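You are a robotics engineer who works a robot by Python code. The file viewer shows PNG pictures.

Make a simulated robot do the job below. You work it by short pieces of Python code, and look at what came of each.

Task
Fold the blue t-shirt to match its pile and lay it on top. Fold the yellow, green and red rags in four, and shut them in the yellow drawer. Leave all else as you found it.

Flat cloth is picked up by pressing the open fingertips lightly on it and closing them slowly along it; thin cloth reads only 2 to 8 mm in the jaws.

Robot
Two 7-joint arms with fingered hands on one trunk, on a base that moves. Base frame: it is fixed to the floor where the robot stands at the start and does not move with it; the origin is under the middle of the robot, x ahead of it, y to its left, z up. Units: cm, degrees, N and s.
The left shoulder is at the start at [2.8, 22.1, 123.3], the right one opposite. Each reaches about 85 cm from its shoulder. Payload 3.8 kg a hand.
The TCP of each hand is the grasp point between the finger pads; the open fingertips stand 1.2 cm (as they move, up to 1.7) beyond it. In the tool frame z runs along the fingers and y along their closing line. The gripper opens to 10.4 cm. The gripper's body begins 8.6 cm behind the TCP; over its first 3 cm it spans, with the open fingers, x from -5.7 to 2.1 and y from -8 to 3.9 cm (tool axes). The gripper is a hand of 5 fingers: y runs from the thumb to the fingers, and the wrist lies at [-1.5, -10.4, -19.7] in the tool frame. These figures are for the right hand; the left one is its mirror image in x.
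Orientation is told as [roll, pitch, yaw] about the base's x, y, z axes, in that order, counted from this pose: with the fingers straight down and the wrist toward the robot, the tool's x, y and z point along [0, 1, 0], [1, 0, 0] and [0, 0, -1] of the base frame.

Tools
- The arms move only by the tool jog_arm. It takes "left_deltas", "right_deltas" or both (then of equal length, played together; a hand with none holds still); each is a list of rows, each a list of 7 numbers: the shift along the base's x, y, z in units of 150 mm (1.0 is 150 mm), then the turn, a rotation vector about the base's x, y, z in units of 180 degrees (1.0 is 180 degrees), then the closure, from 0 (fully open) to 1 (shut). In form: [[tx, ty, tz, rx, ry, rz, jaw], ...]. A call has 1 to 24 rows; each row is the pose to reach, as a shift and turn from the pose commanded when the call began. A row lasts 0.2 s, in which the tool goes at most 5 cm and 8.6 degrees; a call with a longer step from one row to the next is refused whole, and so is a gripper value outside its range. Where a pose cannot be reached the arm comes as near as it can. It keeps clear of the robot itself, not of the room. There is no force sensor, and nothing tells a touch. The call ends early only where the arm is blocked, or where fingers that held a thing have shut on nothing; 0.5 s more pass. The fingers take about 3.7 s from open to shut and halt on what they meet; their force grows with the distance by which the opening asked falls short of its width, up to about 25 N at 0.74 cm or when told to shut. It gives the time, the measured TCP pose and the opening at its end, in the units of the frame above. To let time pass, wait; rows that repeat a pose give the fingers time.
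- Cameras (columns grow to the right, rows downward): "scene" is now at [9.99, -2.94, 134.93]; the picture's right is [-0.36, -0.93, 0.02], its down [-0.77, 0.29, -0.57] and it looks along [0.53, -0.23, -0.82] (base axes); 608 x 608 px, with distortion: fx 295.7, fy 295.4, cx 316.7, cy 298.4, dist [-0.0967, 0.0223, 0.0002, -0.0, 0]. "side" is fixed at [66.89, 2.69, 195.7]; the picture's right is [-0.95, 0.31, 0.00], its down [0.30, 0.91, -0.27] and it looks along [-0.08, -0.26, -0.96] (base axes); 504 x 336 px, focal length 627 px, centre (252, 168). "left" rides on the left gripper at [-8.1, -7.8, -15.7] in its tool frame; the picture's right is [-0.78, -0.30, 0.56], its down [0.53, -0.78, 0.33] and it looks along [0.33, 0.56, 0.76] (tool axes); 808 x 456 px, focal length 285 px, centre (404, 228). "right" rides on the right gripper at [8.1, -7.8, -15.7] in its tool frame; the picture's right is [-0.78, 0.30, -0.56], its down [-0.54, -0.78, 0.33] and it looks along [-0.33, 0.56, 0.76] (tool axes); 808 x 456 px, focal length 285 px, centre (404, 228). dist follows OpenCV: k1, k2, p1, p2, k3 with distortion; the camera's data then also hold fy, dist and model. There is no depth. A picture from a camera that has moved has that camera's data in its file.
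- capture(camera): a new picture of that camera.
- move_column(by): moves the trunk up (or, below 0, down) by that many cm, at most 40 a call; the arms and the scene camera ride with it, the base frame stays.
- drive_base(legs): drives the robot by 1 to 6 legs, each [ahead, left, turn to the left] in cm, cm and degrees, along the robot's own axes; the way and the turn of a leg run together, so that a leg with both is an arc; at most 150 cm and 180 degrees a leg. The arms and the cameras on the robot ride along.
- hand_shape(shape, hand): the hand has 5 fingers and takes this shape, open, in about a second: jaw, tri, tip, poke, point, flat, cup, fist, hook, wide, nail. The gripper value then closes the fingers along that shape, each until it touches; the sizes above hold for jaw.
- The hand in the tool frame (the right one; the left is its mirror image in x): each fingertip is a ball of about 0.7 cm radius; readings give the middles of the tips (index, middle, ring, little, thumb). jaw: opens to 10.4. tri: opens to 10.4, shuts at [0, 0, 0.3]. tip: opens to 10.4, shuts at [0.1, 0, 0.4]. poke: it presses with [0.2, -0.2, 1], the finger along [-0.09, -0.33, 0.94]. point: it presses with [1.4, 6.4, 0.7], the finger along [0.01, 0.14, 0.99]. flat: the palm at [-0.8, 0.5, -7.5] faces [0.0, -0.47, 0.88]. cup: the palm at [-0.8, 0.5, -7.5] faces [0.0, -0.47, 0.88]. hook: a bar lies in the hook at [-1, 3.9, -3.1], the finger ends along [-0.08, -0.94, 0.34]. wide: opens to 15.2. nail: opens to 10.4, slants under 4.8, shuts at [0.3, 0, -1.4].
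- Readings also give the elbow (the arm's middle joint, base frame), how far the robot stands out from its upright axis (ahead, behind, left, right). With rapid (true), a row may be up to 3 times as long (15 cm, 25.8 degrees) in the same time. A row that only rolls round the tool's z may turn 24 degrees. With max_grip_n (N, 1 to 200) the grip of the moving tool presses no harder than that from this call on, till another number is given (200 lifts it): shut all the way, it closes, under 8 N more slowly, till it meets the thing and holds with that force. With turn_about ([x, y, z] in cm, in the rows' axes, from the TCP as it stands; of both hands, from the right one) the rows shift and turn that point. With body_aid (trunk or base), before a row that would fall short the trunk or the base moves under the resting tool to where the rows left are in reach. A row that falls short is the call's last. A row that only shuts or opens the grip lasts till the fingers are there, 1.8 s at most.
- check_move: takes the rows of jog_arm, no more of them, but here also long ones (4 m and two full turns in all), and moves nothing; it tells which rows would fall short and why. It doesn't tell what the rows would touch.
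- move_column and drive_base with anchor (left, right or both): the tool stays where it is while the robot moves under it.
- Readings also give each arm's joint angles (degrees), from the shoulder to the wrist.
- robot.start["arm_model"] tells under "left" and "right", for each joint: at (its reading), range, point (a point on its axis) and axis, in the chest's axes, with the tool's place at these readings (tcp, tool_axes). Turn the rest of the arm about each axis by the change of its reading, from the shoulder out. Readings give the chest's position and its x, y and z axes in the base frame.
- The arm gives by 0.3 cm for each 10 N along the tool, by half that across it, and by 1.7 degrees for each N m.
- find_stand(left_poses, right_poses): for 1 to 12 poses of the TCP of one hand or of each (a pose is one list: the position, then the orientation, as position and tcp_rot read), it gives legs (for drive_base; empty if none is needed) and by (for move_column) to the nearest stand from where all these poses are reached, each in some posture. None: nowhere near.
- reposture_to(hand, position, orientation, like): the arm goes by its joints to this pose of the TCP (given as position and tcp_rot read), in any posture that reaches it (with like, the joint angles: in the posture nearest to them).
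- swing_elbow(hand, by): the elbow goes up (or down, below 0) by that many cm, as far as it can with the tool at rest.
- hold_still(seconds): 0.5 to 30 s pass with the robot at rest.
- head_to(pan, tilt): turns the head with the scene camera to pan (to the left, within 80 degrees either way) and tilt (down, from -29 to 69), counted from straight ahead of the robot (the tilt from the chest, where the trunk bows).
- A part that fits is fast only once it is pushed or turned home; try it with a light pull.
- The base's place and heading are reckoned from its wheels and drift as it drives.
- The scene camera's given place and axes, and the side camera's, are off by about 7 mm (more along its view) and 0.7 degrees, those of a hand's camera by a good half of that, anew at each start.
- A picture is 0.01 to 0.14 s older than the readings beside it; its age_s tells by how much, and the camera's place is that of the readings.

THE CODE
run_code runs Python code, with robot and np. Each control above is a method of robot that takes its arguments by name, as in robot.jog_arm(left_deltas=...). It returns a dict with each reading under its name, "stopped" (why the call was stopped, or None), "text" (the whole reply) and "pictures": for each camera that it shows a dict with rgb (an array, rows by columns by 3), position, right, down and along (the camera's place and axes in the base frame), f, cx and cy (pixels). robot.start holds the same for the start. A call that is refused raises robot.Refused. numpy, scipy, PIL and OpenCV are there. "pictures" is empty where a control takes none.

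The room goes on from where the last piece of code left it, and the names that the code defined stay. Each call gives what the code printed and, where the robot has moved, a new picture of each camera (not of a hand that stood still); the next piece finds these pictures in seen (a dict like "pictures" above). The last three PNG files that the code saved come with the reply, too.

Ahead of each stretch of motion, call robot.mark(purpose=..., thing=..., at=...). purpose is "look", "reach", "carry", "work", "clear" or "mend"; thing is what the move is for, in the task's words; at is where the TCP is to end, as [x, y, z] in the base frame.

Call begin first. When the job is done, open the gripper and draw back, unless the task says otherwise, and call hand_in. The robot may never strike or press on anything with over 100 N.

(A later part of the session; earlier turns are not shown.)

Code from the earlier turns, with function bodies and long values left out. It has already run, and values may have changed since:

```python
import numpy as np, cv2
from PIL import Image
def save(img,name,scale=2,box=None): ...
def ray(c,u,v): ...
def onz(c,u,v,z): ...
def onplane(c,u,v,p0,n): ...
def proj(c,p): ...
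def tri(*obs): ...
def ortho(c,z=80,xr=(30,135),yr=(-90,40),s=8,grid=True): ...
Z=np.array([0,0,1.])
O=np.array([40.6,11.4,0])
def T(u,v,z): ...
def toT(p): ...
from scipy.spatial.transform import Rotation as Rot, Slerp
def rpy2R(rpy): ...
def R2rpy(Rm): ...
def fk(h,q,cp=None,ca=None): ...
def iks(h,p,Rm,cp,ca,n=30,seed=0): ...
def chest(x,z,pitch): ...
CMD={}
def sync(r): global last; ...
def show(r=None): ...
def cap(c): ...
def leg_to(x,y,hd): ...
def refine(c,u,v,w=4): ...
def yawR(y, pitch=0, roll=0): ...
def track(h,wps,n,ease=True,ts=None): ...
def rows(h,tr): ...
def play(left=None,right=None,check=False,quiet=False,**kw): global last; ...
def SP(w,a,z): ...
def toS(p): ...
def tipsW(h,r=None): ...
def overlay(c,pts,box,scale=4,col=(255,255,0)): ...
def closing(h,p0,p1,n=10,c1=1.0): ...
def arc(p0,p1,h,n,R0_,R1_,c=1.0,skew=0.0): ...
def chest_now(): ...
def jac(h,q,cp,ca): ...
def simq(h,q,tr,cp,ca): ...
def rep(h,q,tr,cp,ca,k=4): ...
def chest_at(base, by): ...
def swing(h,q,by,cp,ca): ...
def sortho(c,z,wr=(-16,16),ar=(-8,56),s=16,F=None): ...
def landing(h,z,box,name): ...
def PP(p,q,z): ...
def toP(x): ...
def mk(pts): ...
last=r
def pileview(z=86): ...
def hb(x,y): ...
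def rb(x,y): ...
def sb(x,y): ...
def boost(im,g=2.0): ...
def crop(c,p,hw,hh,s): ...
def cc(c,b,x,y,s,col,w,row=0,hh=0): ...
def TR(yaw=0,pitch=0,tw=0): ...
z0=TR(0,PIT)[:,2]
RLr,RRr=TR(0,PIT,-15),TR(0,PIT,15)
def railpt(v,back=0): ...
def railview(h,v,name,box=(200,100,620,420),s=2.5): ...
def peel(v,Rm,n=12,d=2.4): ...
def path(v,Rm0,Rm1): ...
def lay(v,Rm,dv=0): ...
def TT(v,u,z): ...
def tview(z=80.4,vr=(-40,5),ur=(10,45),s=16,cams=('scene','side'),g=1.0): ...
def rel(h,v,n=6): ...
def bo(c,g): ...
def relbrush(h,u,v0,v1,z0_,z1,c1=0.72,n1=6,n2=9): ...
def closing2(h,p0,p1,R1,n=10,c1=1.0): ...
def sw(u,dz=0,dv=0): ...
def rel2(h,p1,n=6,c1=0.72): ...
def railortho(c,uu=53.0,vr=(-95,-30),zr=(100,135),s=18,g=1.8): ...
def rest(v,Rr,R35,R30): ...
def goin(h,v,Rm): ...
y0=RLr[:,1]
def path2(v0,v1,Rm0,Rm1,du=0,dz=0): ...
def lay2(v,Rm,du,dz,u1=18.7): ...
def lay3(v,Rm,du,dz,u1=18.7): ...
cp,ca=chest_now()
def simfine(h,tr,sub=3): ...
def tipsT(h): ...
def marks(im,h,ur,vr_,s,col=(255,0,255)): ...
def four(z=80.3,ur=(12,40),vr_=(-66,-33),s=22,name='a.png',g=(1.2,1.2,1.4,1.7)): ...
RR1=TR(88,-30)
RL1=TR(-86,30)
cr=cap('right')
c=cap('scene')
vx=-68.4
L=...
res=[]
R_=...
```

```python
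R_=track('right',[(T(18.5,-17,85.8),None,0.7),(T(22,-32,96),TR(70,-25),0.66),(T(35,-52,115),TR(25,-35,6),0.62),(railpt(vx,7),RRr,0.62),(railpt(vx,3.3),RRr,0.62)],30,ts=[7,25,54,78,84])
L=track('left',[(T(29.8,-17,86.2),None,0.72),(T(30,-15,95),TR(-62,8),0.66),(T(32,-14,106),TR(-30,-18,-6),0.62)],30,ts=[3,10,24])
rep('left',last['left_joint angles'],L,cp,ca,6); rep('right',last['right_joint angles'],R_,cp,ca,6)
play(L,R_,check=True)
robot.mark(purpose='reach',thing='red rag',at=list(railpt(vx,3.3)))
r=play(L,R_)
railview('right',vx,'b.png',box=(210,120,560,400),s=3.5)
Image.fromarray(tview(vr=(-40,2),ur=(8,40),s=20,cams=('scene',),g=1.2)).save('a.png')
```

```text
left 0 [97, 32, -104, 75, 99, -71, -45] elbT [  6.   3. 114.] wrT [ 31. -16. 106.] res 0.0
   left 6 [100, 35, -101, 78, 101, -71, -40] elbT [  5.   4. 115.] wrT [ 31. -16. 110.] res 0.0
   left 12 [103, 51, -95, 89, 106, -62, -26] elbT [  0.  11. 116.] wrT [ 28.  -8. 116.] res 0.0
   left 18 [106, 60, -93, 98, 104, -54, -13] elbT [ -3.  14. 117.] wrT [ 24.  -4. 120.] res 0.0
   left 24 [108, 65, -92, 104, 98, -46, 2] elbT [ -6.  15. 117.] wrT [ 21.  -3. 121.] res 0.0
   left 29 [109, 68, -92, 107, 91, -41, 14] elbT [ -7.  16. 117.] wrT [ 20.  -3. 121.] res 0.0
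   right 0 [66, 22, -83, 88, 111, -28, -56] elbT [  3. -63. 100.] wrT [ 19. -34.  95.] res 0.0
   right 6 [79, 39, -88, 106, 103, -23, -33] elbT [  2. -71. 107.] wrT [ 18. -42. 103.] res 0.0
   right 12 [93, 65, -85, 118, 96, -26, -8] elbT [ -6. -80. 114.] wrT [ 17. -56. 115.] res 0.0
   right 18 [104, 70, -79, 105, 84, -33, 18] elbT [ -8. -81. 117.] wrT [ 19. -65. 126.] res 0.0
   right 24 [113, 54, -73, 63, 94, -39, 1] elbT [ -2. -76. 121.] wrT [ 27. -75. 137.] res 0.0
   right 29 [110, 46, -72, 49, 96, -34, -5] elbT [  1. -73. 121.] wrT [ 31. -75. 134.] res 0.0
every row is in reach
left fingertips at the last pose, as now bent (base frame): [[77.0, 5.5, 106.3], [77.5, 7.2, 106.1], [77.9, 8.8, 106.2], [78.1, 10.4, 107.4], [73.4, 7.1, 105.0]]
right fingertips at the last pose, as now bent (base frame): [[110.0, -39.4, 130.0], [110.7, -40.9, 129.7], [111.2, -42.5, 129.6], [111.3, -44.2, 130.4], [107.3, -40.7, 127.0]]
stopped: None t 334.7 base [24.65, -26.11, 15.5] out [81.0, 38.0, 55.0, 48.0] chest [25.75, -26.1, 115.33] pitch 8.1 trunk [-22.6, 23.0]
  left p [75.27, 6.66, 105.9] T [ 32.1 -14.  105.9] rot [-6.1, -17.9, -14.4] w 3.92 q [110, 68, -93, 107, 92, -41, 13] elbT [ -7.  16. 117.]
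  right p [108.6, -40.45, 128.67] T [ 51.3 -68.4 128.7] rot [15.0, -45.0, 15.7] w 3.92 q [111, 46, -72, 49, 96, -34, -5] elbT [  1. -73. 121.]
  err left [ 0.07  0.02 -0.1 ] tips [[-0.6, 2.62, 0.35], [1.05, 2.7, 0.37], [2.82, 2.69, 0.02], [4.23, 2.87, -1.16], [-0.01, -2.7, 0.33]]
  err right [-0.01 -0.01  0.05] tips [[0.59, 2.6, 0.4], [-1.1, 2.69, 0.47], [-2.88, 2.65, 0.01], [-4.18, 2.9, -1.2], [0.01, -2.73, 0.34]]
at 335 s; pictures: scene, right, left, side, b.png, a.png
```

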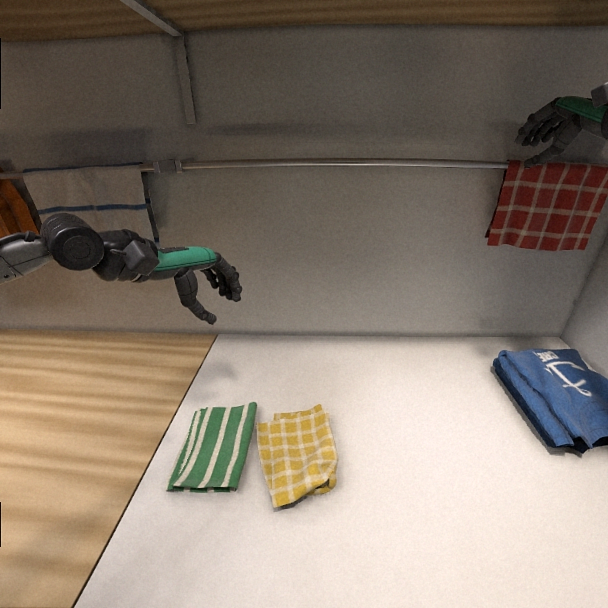

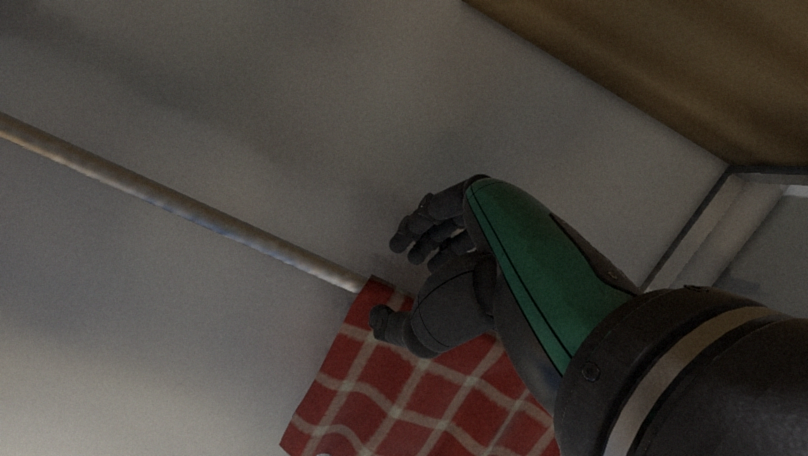

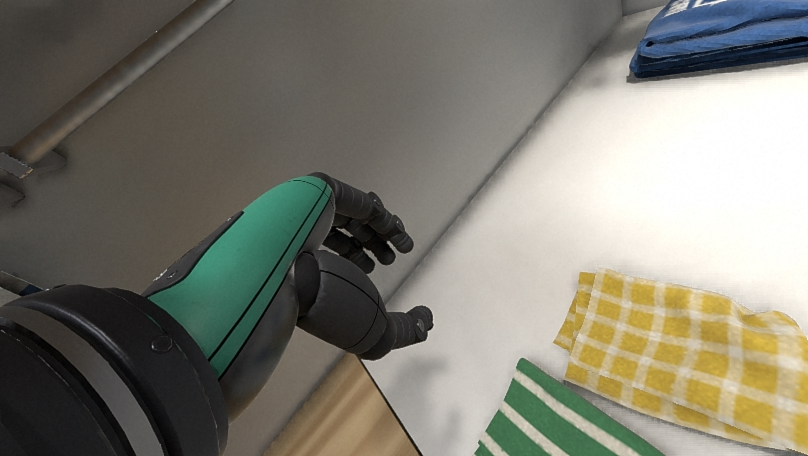

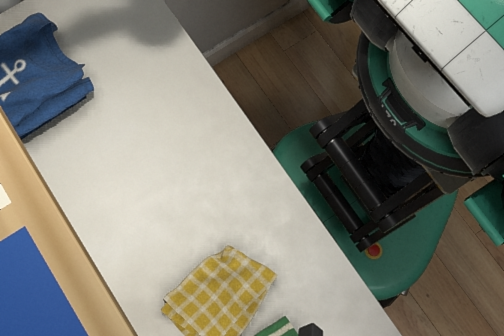

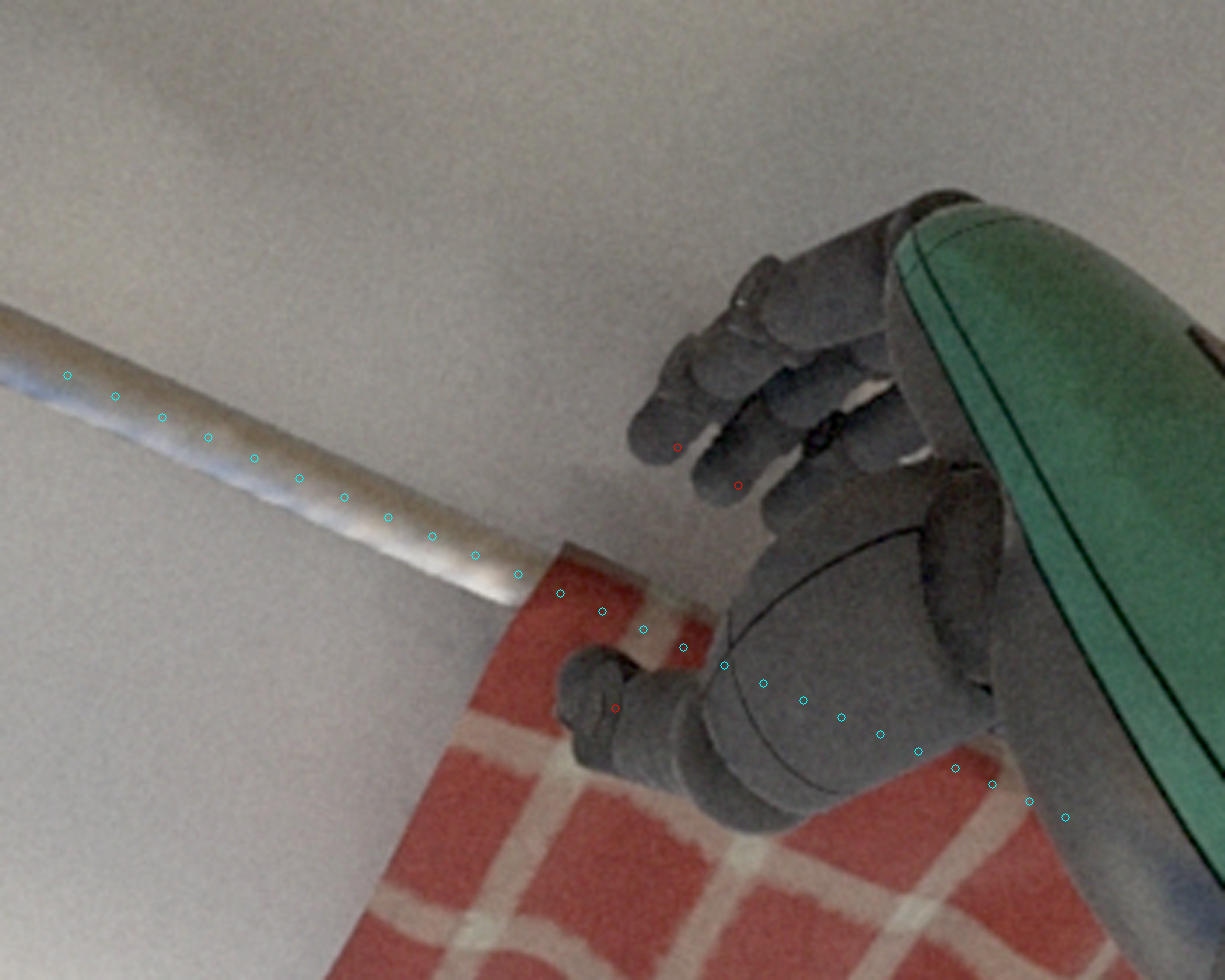

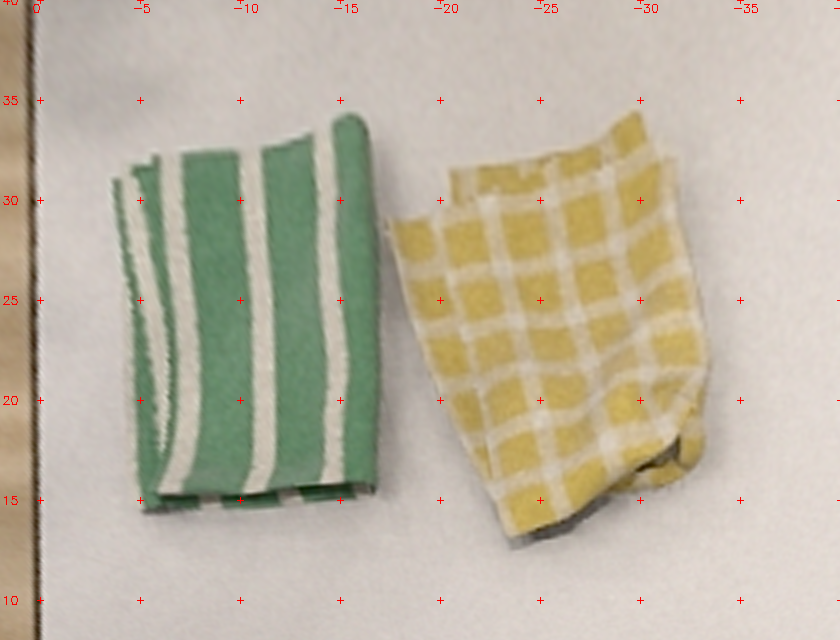

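```python
vx=-68.9
robot.mark(purpose='reach',thing='red rag',at=list(railpt(vx,-0.9)))
R_=track('right',[(railpt(vx,-0.9),RRr,0.62)],5)+[(railpt(vx,-0.9),RRr,0.62+0.38*s) for s in np.arange(1,6)/5]
r=play(None,R_,max_grip_n=4)
o=T(53.8,0,126.15); print([(round(float((p-o)@z0),2),round(float((p-o)@y0),2),round(float(toT(p)[1]),1)) for p in tipsW('right')])
S=track('right',[(railpt(-39.8,-0.9),RRr,1.0)],16)
rep('right',last['right_joint angles'],S,cp,ca,5); play(None,S,check=True)
```

```text
stopped: None t 338.9 base [24.65, -26.11, 15.5] out [83.0, 38.0, 55.0, 48.0] chest [25.71, -26.09, 115.33] pitch 8.0 trunk [-22.6, 23.0]
  left p [75.24, 6.66, 105.91] T [ 32.  -14.  105.9] rot [-6.1, -17.9, -14.4] w 3.92 q [110, 68, -93, 107, 92, -41, 13] elbT [ -7.  16. 117.]
  right p [111.52, -40.15, 125.85] T [ 54.2 -68.9 125.8] rot [14.9, -45.1, 15.9] w 1.62 q [108, 38, -67, 37, 101, -34, -18] elbT [  3. -70. 120.]
  err right [-0.08 -0.04  0.19] tips [[0.63, 1.59, 0.34], [-1.05, 1.59, 0.46], [-2.79, 1.36, 0.01], [-4.27, 1.32, -1.17], [0.04, -1.68, 0.23]]
[(0.66, 1.66, -68.2), (1.21, 1.67, -69.8), (1.23, 1.44, -71.6), (0.47, 1.4, -73.3), (0.71, -1.61, -68.8)]
   right 0 [107, 39, -69, 39, 100, -32, -14] elbT [  3. -71. 120.] wrT [ 34. -74. 131.] res 0.0
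   right 5 [110, 39, -80, 54, 81, -27, 16] elbT [  3. -70. 121.] wrT [ 34. -65. 131.] res 0.0
   right 10 [112, 31, -85, 59, 58, -29, 45] elbT [  5. -67. 122.] wrT [ 34. -54. 131.] res 0.0
   right 15 [112, 22, -85, 56, 48, -33, 56] elbT [  6. -62. 122.] wrT [ 34. -46. 131.] res 0.0
every row is in reach
right fingertips at the last pose, as now bent (base frame): [[104.7, -11.1, 126.7], [105.4, -12.7, 126.4], [105.9, -14.3, 126.1], [105.8, -16.2, 126.7], [102.7, -12.3, 124.4]]
at 339 s; pictures: scene, right, side
```

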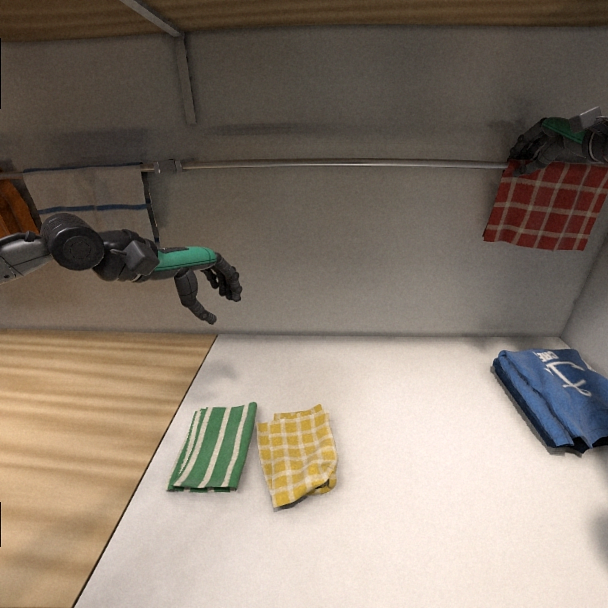

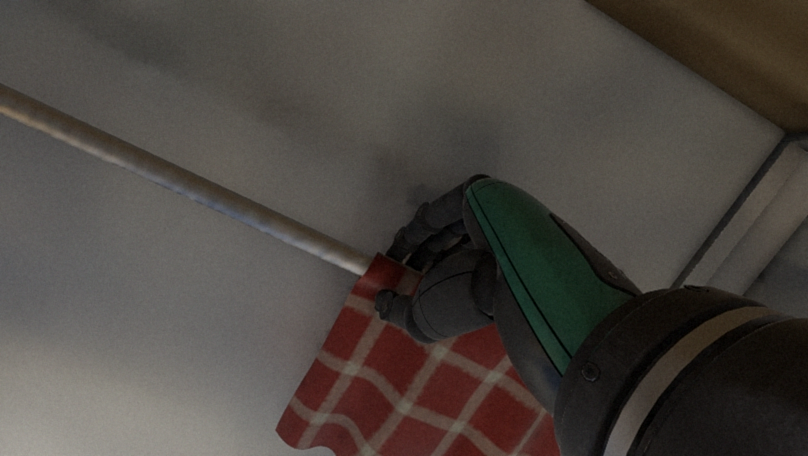

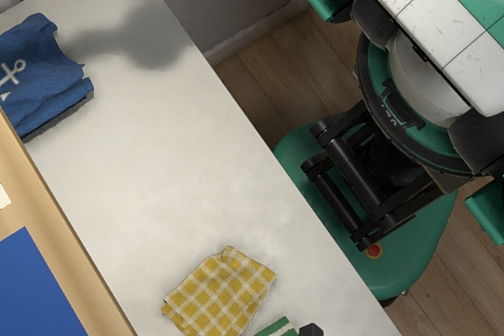

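```python
robot.mark(purpose='carry',thing='red rag',at=list(railpt(-39.8,-0.9)))
r=play(None,S[:7])
c=cap('scene'); Image.fromarray(railortho(c,vr=(-92,-45))).save('a.png')
```

```text
stopped: None t 341.3 base [24.65, -26.11, 15.5] out [83.0, 38.0, 55.0, 44.0] chest [25.74, -26.16, 115.27] pitch 8.1 trunk [-22.6, 23.0]
  left p [75.26, 6.59, 105.92] T [ 32.  -14.1 105.9] rot [-6.1, -17.9, -14.4] w 3.92 q [110, 68, -93, 107, 92, -41, 13] elbT [ -7.  16. 117.]
  right p [108.21, -28.51, 125.93] T [ 54.2 -56.8 125.9] rot [14.8, -45.2, 15.9] w 1.76 q [114, 38, -87, 56, 79, -25, 24] elbT [  3. -70. 122.]
  err right [-0.05 -0.22  0.27] tips [[0.63, 1.59, 0.34], [-1.05, 1.59, 0.46], [-2.69, 1.4, 0.11], [-4.27, 1.32, -1.17], [0.04, -1.68, 0.23]]
at 341 s; pictures: scene, right, side, a.png
```

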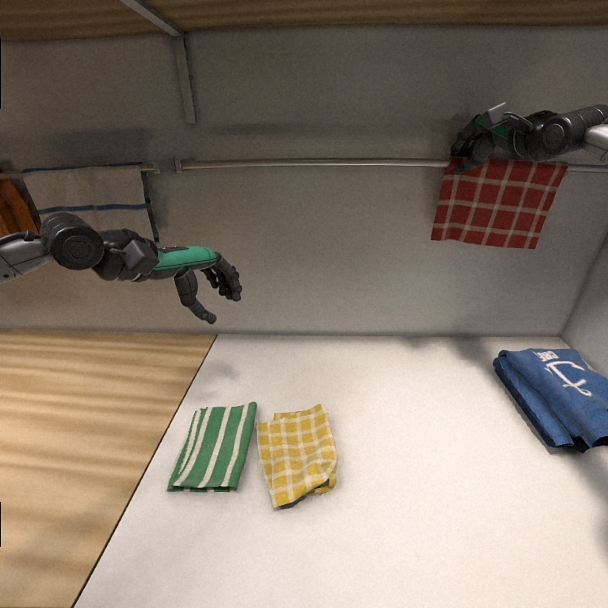

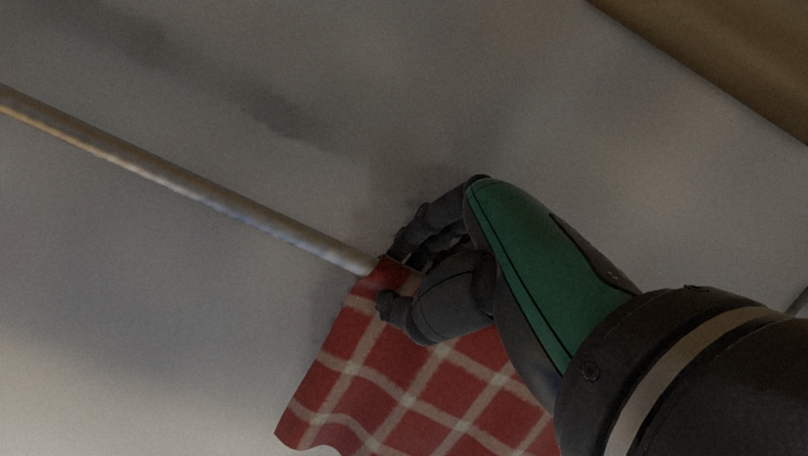

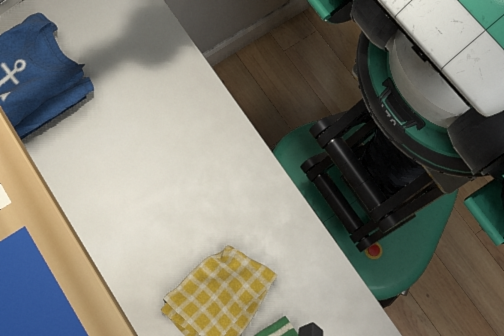

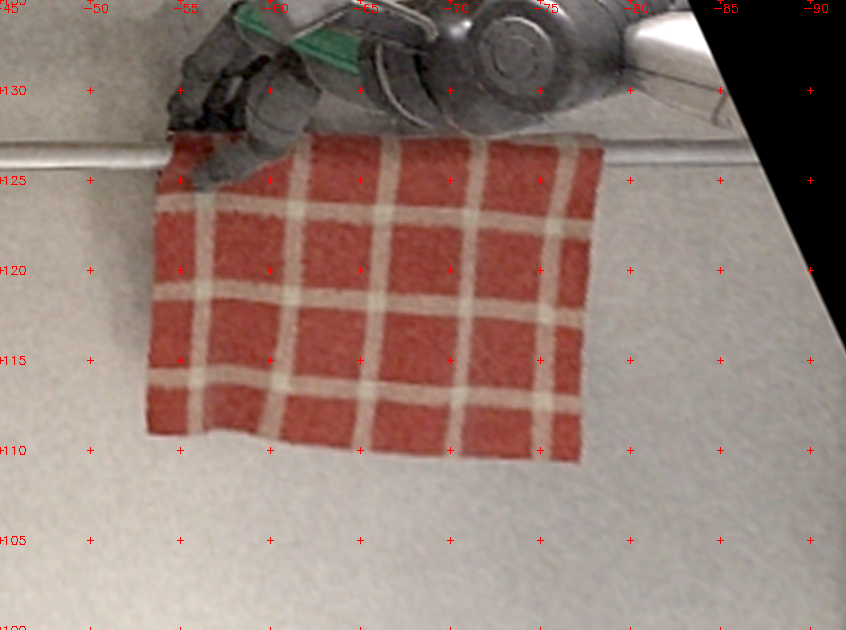

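```python
S=track('right',[(railpt(-39.3,-0.9)+Z*0.2,RRr,1.0)],10)
r=play(None,S)
c=cap('scene'); Image.fromarray(railortho(c,vr=(-72,-28))).save('a.png')
```

```text
stopped: None t 344.3 base [24.65, -26.11, 15.5] out [83.0, 38.0, 55.0, 37.0] chest [25.7, -26.16, 115.36] pitch 8.0 trunk [-22.6, 23.0]
  left p [75.25, 6.59, 105.91] T [ 32.  -14.1 105.9] rot [-6.1, -17.9, -14.4] w 3.92 q [110, 68, -93, 107, 92, -41, 13] elbT [ -7.  16. 117.]
  right p [103.52, -11.79, 125.98] T [ 54.2 -39.4 126. ] rot [14.9, -45.0, 15.9] w 1.76 q [114, 21, -88, 56, 50, -32, 58] elbT [  6. -62. 123.]
  err right [-0.02 -0.16  0.12] tips [[0.71, 1.56, 0.46], [-1.05, 1.59, 0.46], [-2.69, 1.4, 0.11], [-4.27, 1.32, -1.17], [0.04, -1.68, 0.23]]
at 345 s; pictures: scene, right, side, a.png
```

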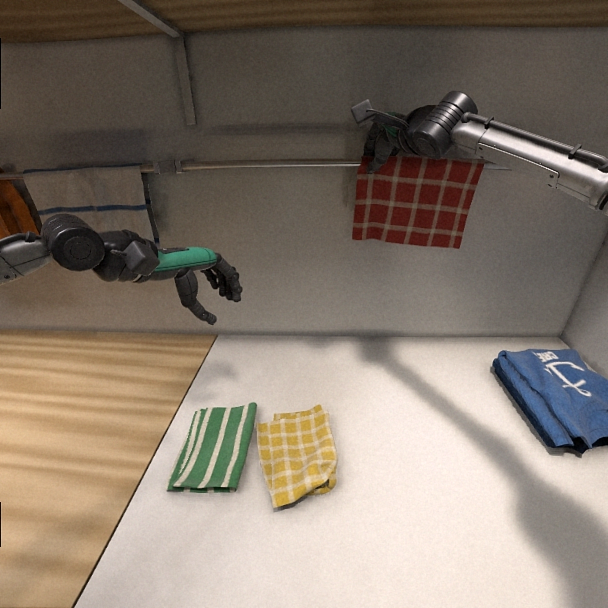

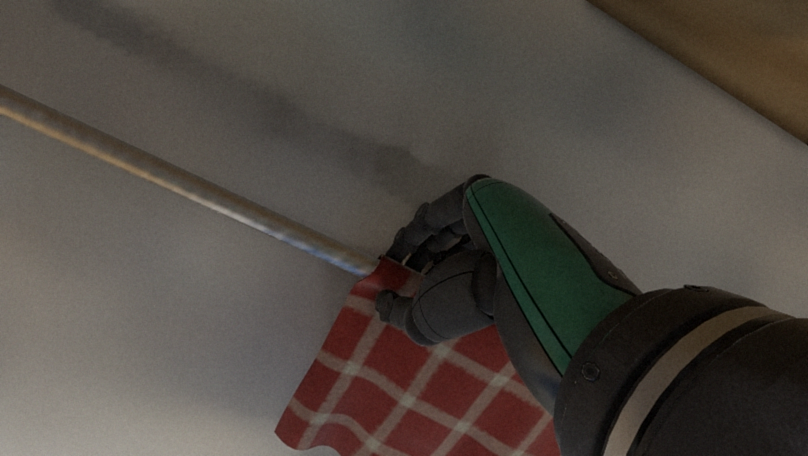

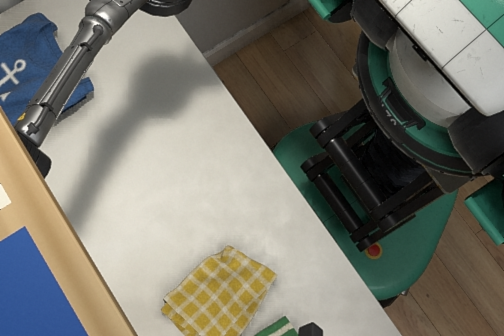

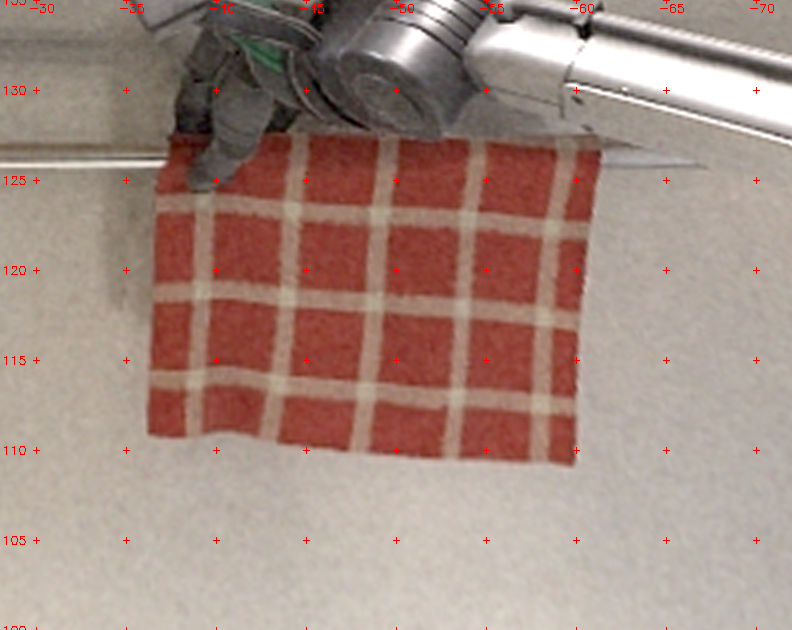

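```python
import inspect
show()
c=cap('scene'); save(bo(c,1.3)['rgb'],'a.png',2)
Image.fromarray(railortho(c,vr=(-75,-25),zr=(95,135),s=20)).save('b.png')
save(cap('side')['rgb'],'c.png',2.5)
print(toT(RLr[:,2]+O),toT(RRr[:,2]+O), z0,y0)
print(toT(RLr[:,0]+O),toT(RRr[:,0]+O))
```

```text
stopped: None t 344.3 base [24.65, -26.11, 15.5] out [83.0, 38.0, 55.0, 37.0] chest [25.7, -26.16, 115.36] pitch 8.0 trunk [-22.6, 23.0]
  left p [75.25, 6.59, 105.91] T [ 32.  -14.1 105.9] rot [-6.1, -17.9, -14.4] w 3.92 q [110, 68, -93, 107, 92, -41, 13] elbT [ -7.  16. 117.]
  right p [103.52, -11.79, 125.98] T [ 54.2 -39.4 126. ] rot [14.9, -45.0, 15.9] w 1.76 q [114, 21, -88, 56, 50, -32, 58] elbT [  6. -62. 123.]
[ 0.68 -0.26 -0.68] [ 0.68  0.26 -0.68] [ 0.68  0.19 -0.71] [0.68 0.19 0.71]
[ 0.18  0.97 -0.18] [-0.18  0.97  0.18]
at 345 s; pictures: a.png, b.png, c.png
```

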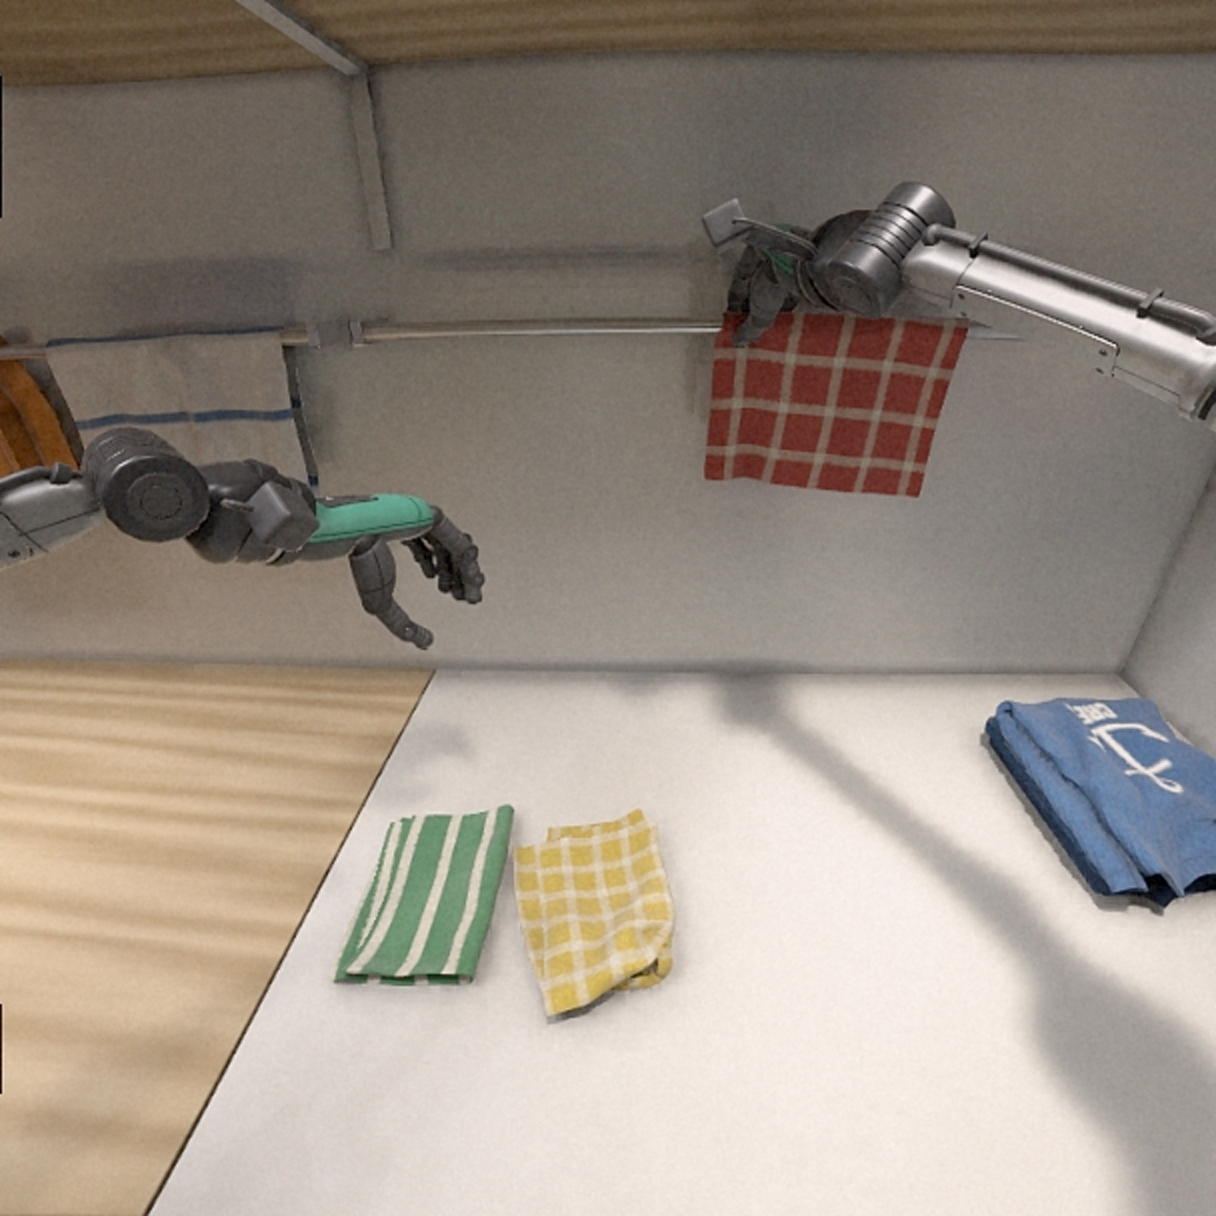

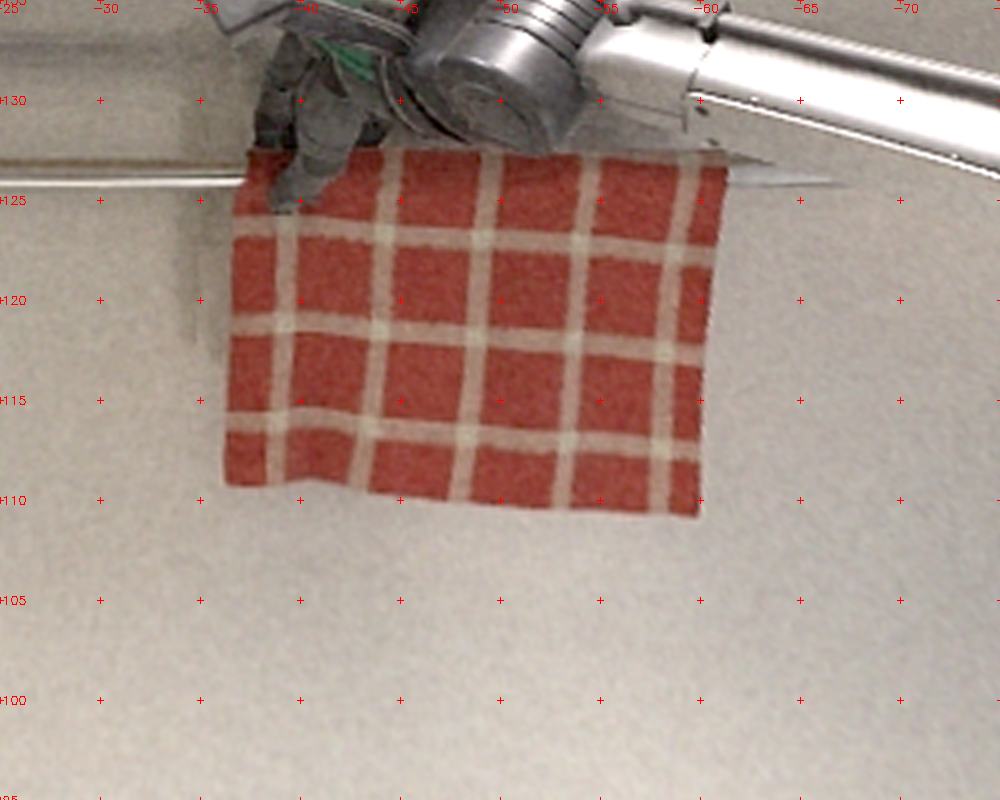

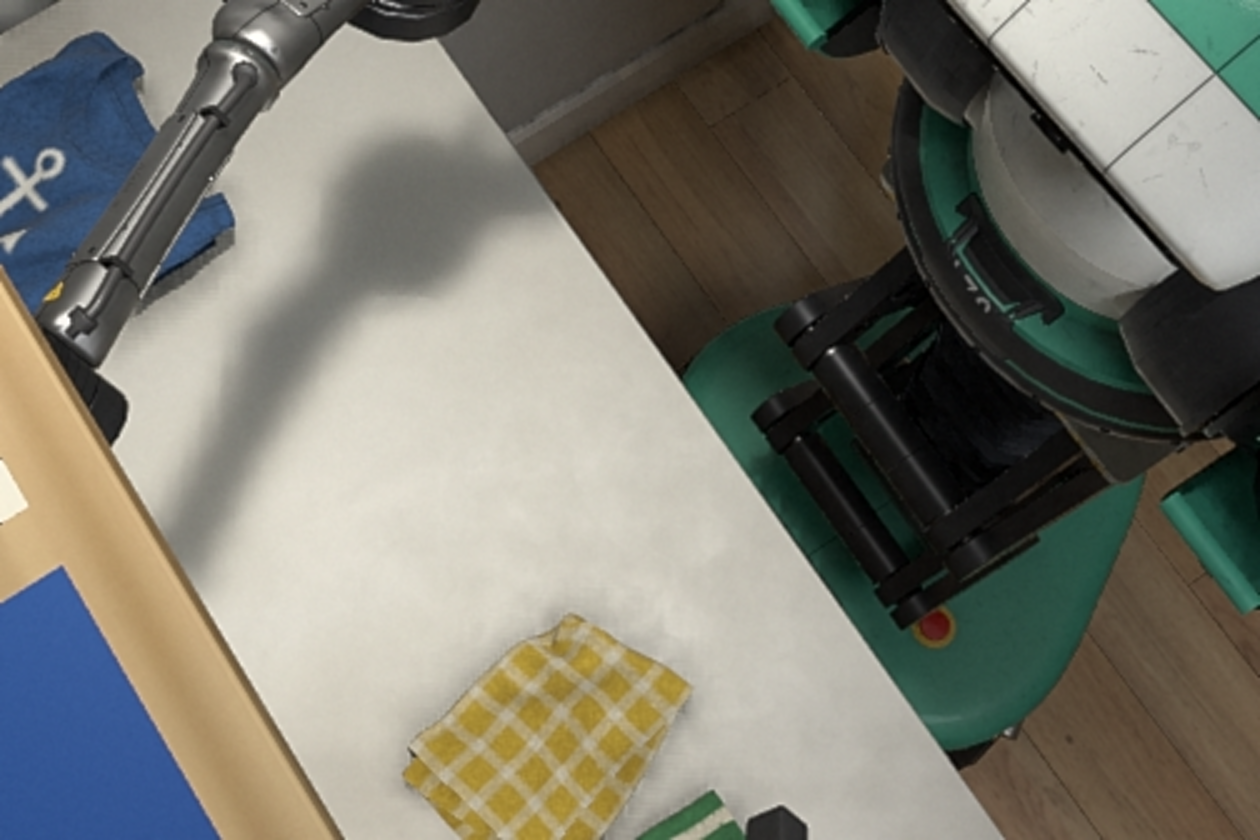

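```python
cp,ca=chest_now()
vl,vr=-39.6,-58.8
p0=CMD['right'][0]
trR=[(p0,RRr,c) for c in (0.9,0.8,0.7,0.62)]
sv=list(CMD['right']); CMD['right']=[p0,RRr,0.62]
trR+=track('right',[(railpt(-39.6,3.5),RRr,0.62),(railpt(-43,5.0),None,None),(railpt(-55,5.0),None,None),(railpt(vr,3.5),None,None)],14,ts=[4,6,11.5,14])
CMD['right']=sv
trL=track('left',[(T(39,-30,112),None,0.62),(railpt(vl+2,8),RLr,0.62),(railpt(vl,3.5),RLr,0.62)],16,ts=[7,13,16])
trL=[tuple(CMD['left'])]*6+trL
n=len(trL); trR+= [trR[-1]]*(n-len(trR))
for i in range(0,n,2): print(i,toT(trL[i][0]).round(1),toT(trR[i][0]).round(1))
qL=rep('left',last['left_joint angles'],trL,cp,ca); qR=rep('right',last['right_joint angles'],trR,cp,ca)
play(trL,trR,check=True)
railview('right',-45,'a.png',box=(100,50,700,450),s=2)
```

```text
0 [ 32. -14. 106.] [ 54.3 -39.3 125.9]
2 [ 32. -14. 106.] [ 54.3 -39.3 125.9]
4 [ 32. -14. 106.] [ 53.6 -39.1 126.4]
6 [ 32.4 -15.7 106.1] [ 52.  -39.1 127.7]
8 [ 33.8 -20.  106.8] [ 51.  -40.2 129.1]
10 [ 35.9 -25.1 108.7] [ 49.7 -45.  129.8]
12 [ 38.7 -29.6 111.7] [ 49.7 -50.7 129.8]
14 [ 42.3 -33.3 119.5] [ 50.2 -55.3 129.8]
16 [ 46.1 -36.3 129.7] [ 50.9 -58.  129.1]
18 [ 48.9 -38.2 131.8] [ 51.2 -58.8 128.8]
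20 [ 50.6 -39.3 130. ] [ 51.2 -58.8 128.8]
   left 0 [110, 68, -93, 107, 91, -41, 14] elbT [ -7.  16. 117.] wrT [ 20.  -3. 121.] res 0.0
   left 4 [110, 68, -93, 107, 91, -41, 14] elbT [ -7.  16. 117.] wrT [ 20.  -3. 121.] res 0.0
   left 8 [111, 57, -94, 104, 84, -41, 24] elbT [ -3.  13. 119.] wrT [ 22.  -9. 122.] res 0.0
   left 12 [114, 36, -92, 86, 85, -45, 28] elbT [  4.   5. 122.] wrT [ 27. -19. 127.] res 0.0
   left 16 [124, 15, -91, 64, 59, -45, 59] elbT [  5.  -5. 128.] wrT [ 27. -28. 138.] res 0.0
   left 20 [122, 2, -93, 47, 49, -40, 68] elbT [  6. -12. 127.] wrT [ 30. -33. 136.] res 0.0
   left 21 [121, 2, -94, 46, 48, -39, 69] elbT [  7. -12. 126.] wrT [ 31. -33. 135.] res 0.0
   right 0 [114, 21, -88, 56, 49, -32, 58] elbT [  6. -62. 123.] wrT [ 34. -46. 132.] res 0.0
   right 4 [115, 22, -88, 58, 49, -33, 59] elbT [  6. -62. 123.] wrT [ 33. -46. 132.] res 0.0
   right 8 [118, 27, -87, 65, 50, -38, 59] elbT [  5. -65. 124.] wrT [ 30. -47. 135.] res 0.0
   right 12 [118, 40, -86, 70, 62, -34, 45] elbT [  2. -71. 123.] wrT [ 29. -57. 136.] res 0.0
   right 16 [116, 44, -85, 64, 77, -30, 27] elbT [  1. -73. 122.] wrT [ 30. -65. 135.] res 0.0
   right 20 [116, 44, -84, 62, 79, -30, 24] elbT [  1. -73. 122.] wrT [ 31. -65. 135.] res 0.0
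   right 21 [116, 44, -84, 62, 79, -30, 24] elbT [  1. -73. 122.] wrT [ 31. -65. 135.] res 0.0
every row is in reach
left fingertips at the last pose, as now bent (base frame): [[102.8, -12.9, 130.4], [102.7, -11.2, 130.2], [102.3, -9.5, 130.1], [101.4, -8.0, 130.9], [99.1, -13.3, 126.6]]
right fingertips at the last pose, as now bent (base frame): [[106.8, -30.3, 129.7], [107.6, -31.8, 129.5], [108.0, -33.3, 129.2], [108.0, -35.3, 129.8], [104.9, -31.4, 127.5]]
at 345 s; pictures: scene, side, a.png
```

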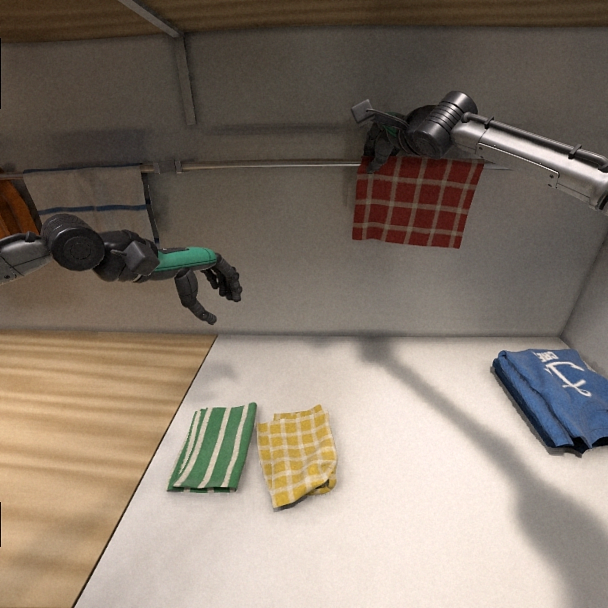

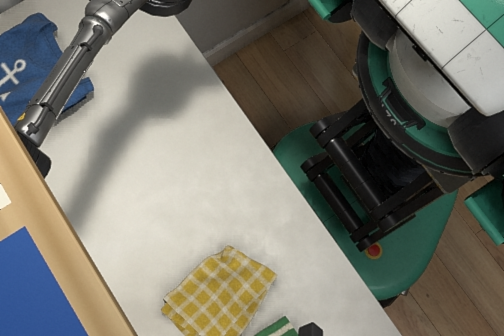

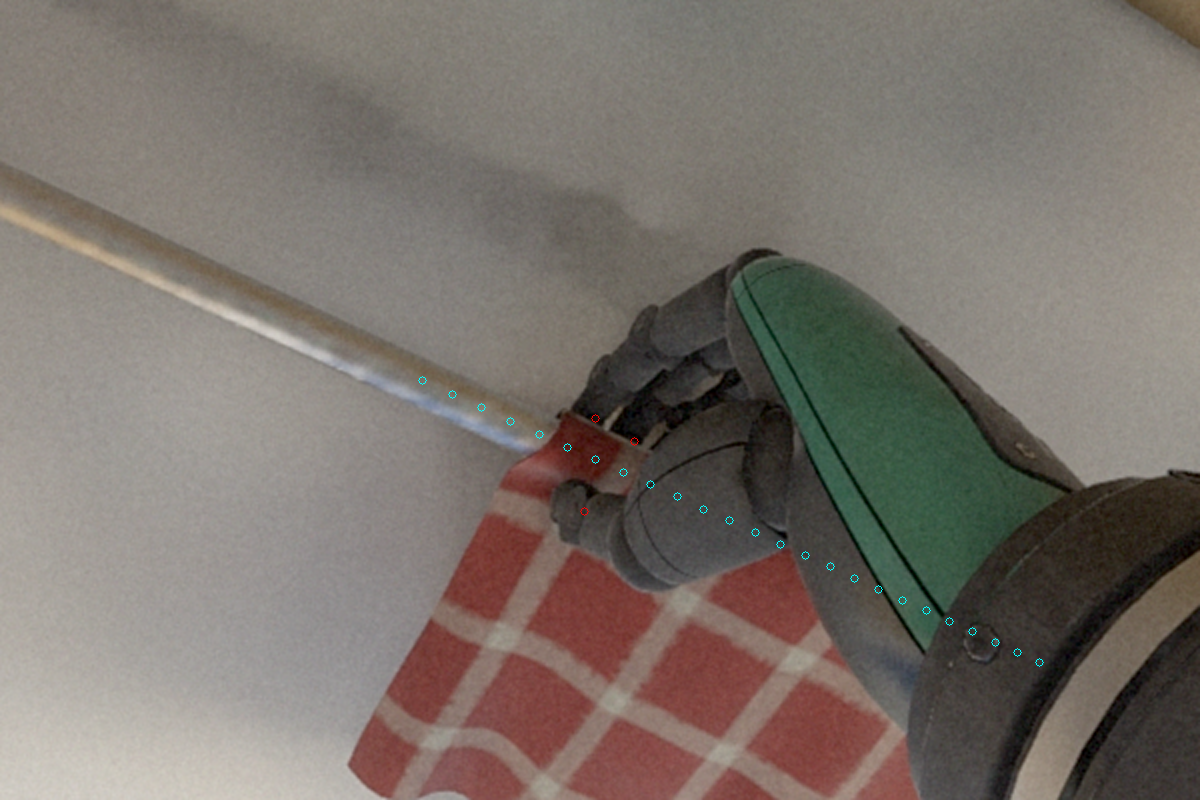

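```python
robot.mark(purpose='reach',thing='red rag',at=[float(x) for x in railpt(vr,3.5)])
r=play(trL,trR)
railview('left',vl,'a.png',box=(150,50,700,450),s=2); railview('right',vr,'b.png',box=(100,50,650,450),s=2)
Image.fromarray(railortho(cap('scene'),vr=(-75,-25),zr=(100,140),s=20)).save('c.png')
```

```text
Traceback (most recent call last):
  File "code138", line 2, in <module>
    r=play(trL,trR)
  File "code13", line 34, in play
    r=robot.jog_arm(**{h+'_deltas':rows(h,t[a:b]) for h,t in trs.items()},**kw)
Refused: row 15 steps farther than a row can; nothing moved
at 345 s; pictures: scene, side
```

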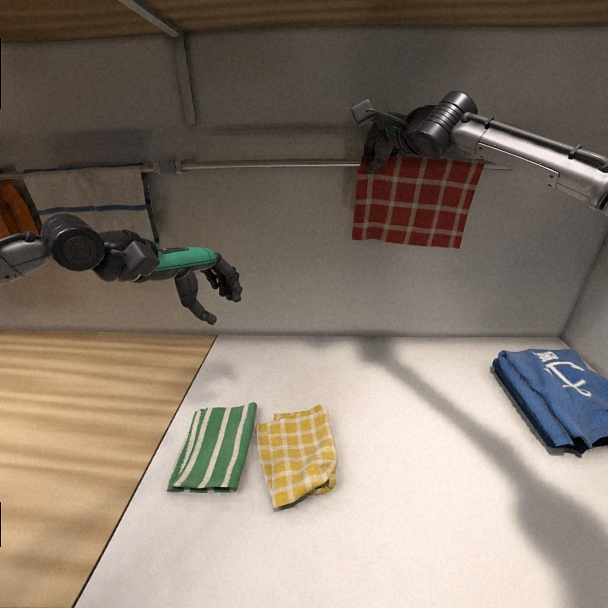

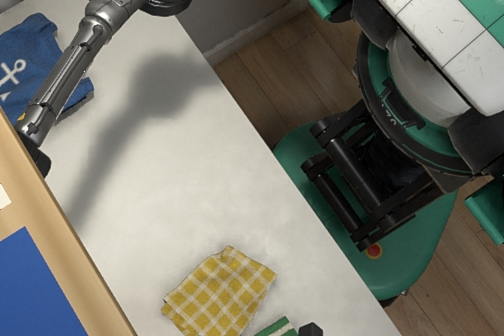

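```python
def steps(h,tr):
    p,Rm,_=CMD[h]; m=0;a=0
    for q,Rn,_ in tr:
        m=max(m,np.linalg.norm(q-p)); a=max(a,np.degrees(Rot.from_matrix(Rn@Rm.T).magnitude())); p,Rm=q,Rn
    return round(m,2),round(a,2)
trL=track('left',[(T(39,-25,118),None,0.62),(railpt(vl+2.5,7),RLr,0.62),(railpt(vl,3.5),RLr,0.62)],19,ts=[7,15,19])
trL=[tuple(CMD['left'])]*4+trL
n=len(trL); trR+= [trR[-1]]*(n-len(trR))
print(steps('left',trL),steps('right',trR),[round(toT(a[0])[1]-toT(b[0])[1],1) for a,b in zip(trL,trR)])
assert steps('left',trL)[0]<4.9 and steps('left',trL)[1]<8.5
robot.mark(purpose='reach',thing='red rag',at=[float(x) for x in railpt(vr,3.5)])
r=play(trL,trR)
railview('left',vl,'a.png',box=(150,50,700,450),s=2); railview('right',vr,'b.png',box=(100,50,650,450),s=2)
Image.fromarray(railortho(cap('scene'),vr=(-75,-25),zr=(100,140),s=20)).save('c.png')
```

```text
(np.float64(3.88), np.float64(5.85)) (np.float64(2.88), np.float64(0.0)) [np.float64(25.3), np.float64(25.3), np.float64(25.3), np.float64(25.3), np.float64(24.2), np.float64(23.0), np.float64(21.7), np.float64(20.4), np.float64(19.6), np.float64(20.2), np.float64(20.9), np.float64(21.9), np.float64(22.7), np.float64(23.1), np.float64(22.9), np.float64(22.6), np.float64(22.2), np.float64(21.8), np.float64(21.0), np.float64(20.3), np.float64(19.8), np.float64(19.4), np.float64(19.2)]
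stopped: None t 351.1 base [24.65, -26.11, 15.5] out [81.0, 38.0, 31.0, 47.0] chest [25.8, -26.11, 115.25] pitch 8.1 trunk [-22.6, 23.0]
  left p [100.7, -12.74, 128.76] T [ 51.3 -39.6 128.8] rot [-15.0, -44.8, 15.7] w 3.92 q [123, 1, -97, 46, 51, -38, 70] elbT [  6. -12. 127.]
  right p [105.86, -31.32, 128.87] T [ 51.2 -58.9 128.9] rot [15.0, -45.0, 15.7] w 3.8 q [116, 44, -83, 62, 78, -30, 24] elbT [  1. -73. 122.]
  err left [ 0.07  0.03 -0.01] tips [[-0.6, 2.62, 0.35], [1.05, 2.7, 0.37], [2.82, 2.69, 0.02], [4.23, 2.87, -1.16], [-0.01, -2.7, 0.33]]
  err right [ 0.   -0.08  0.1 ] tips [[0.65, 2.63, 0.37], [-1.08, 2.65, 0.37], [-2.78, 2.71, -0.07], [-4.21, 2.88, -1.33], [0.07, -2.76, 0.3]]
at 351 s; pictures: scene, right, left, side, a.png, b.png, c.png
```

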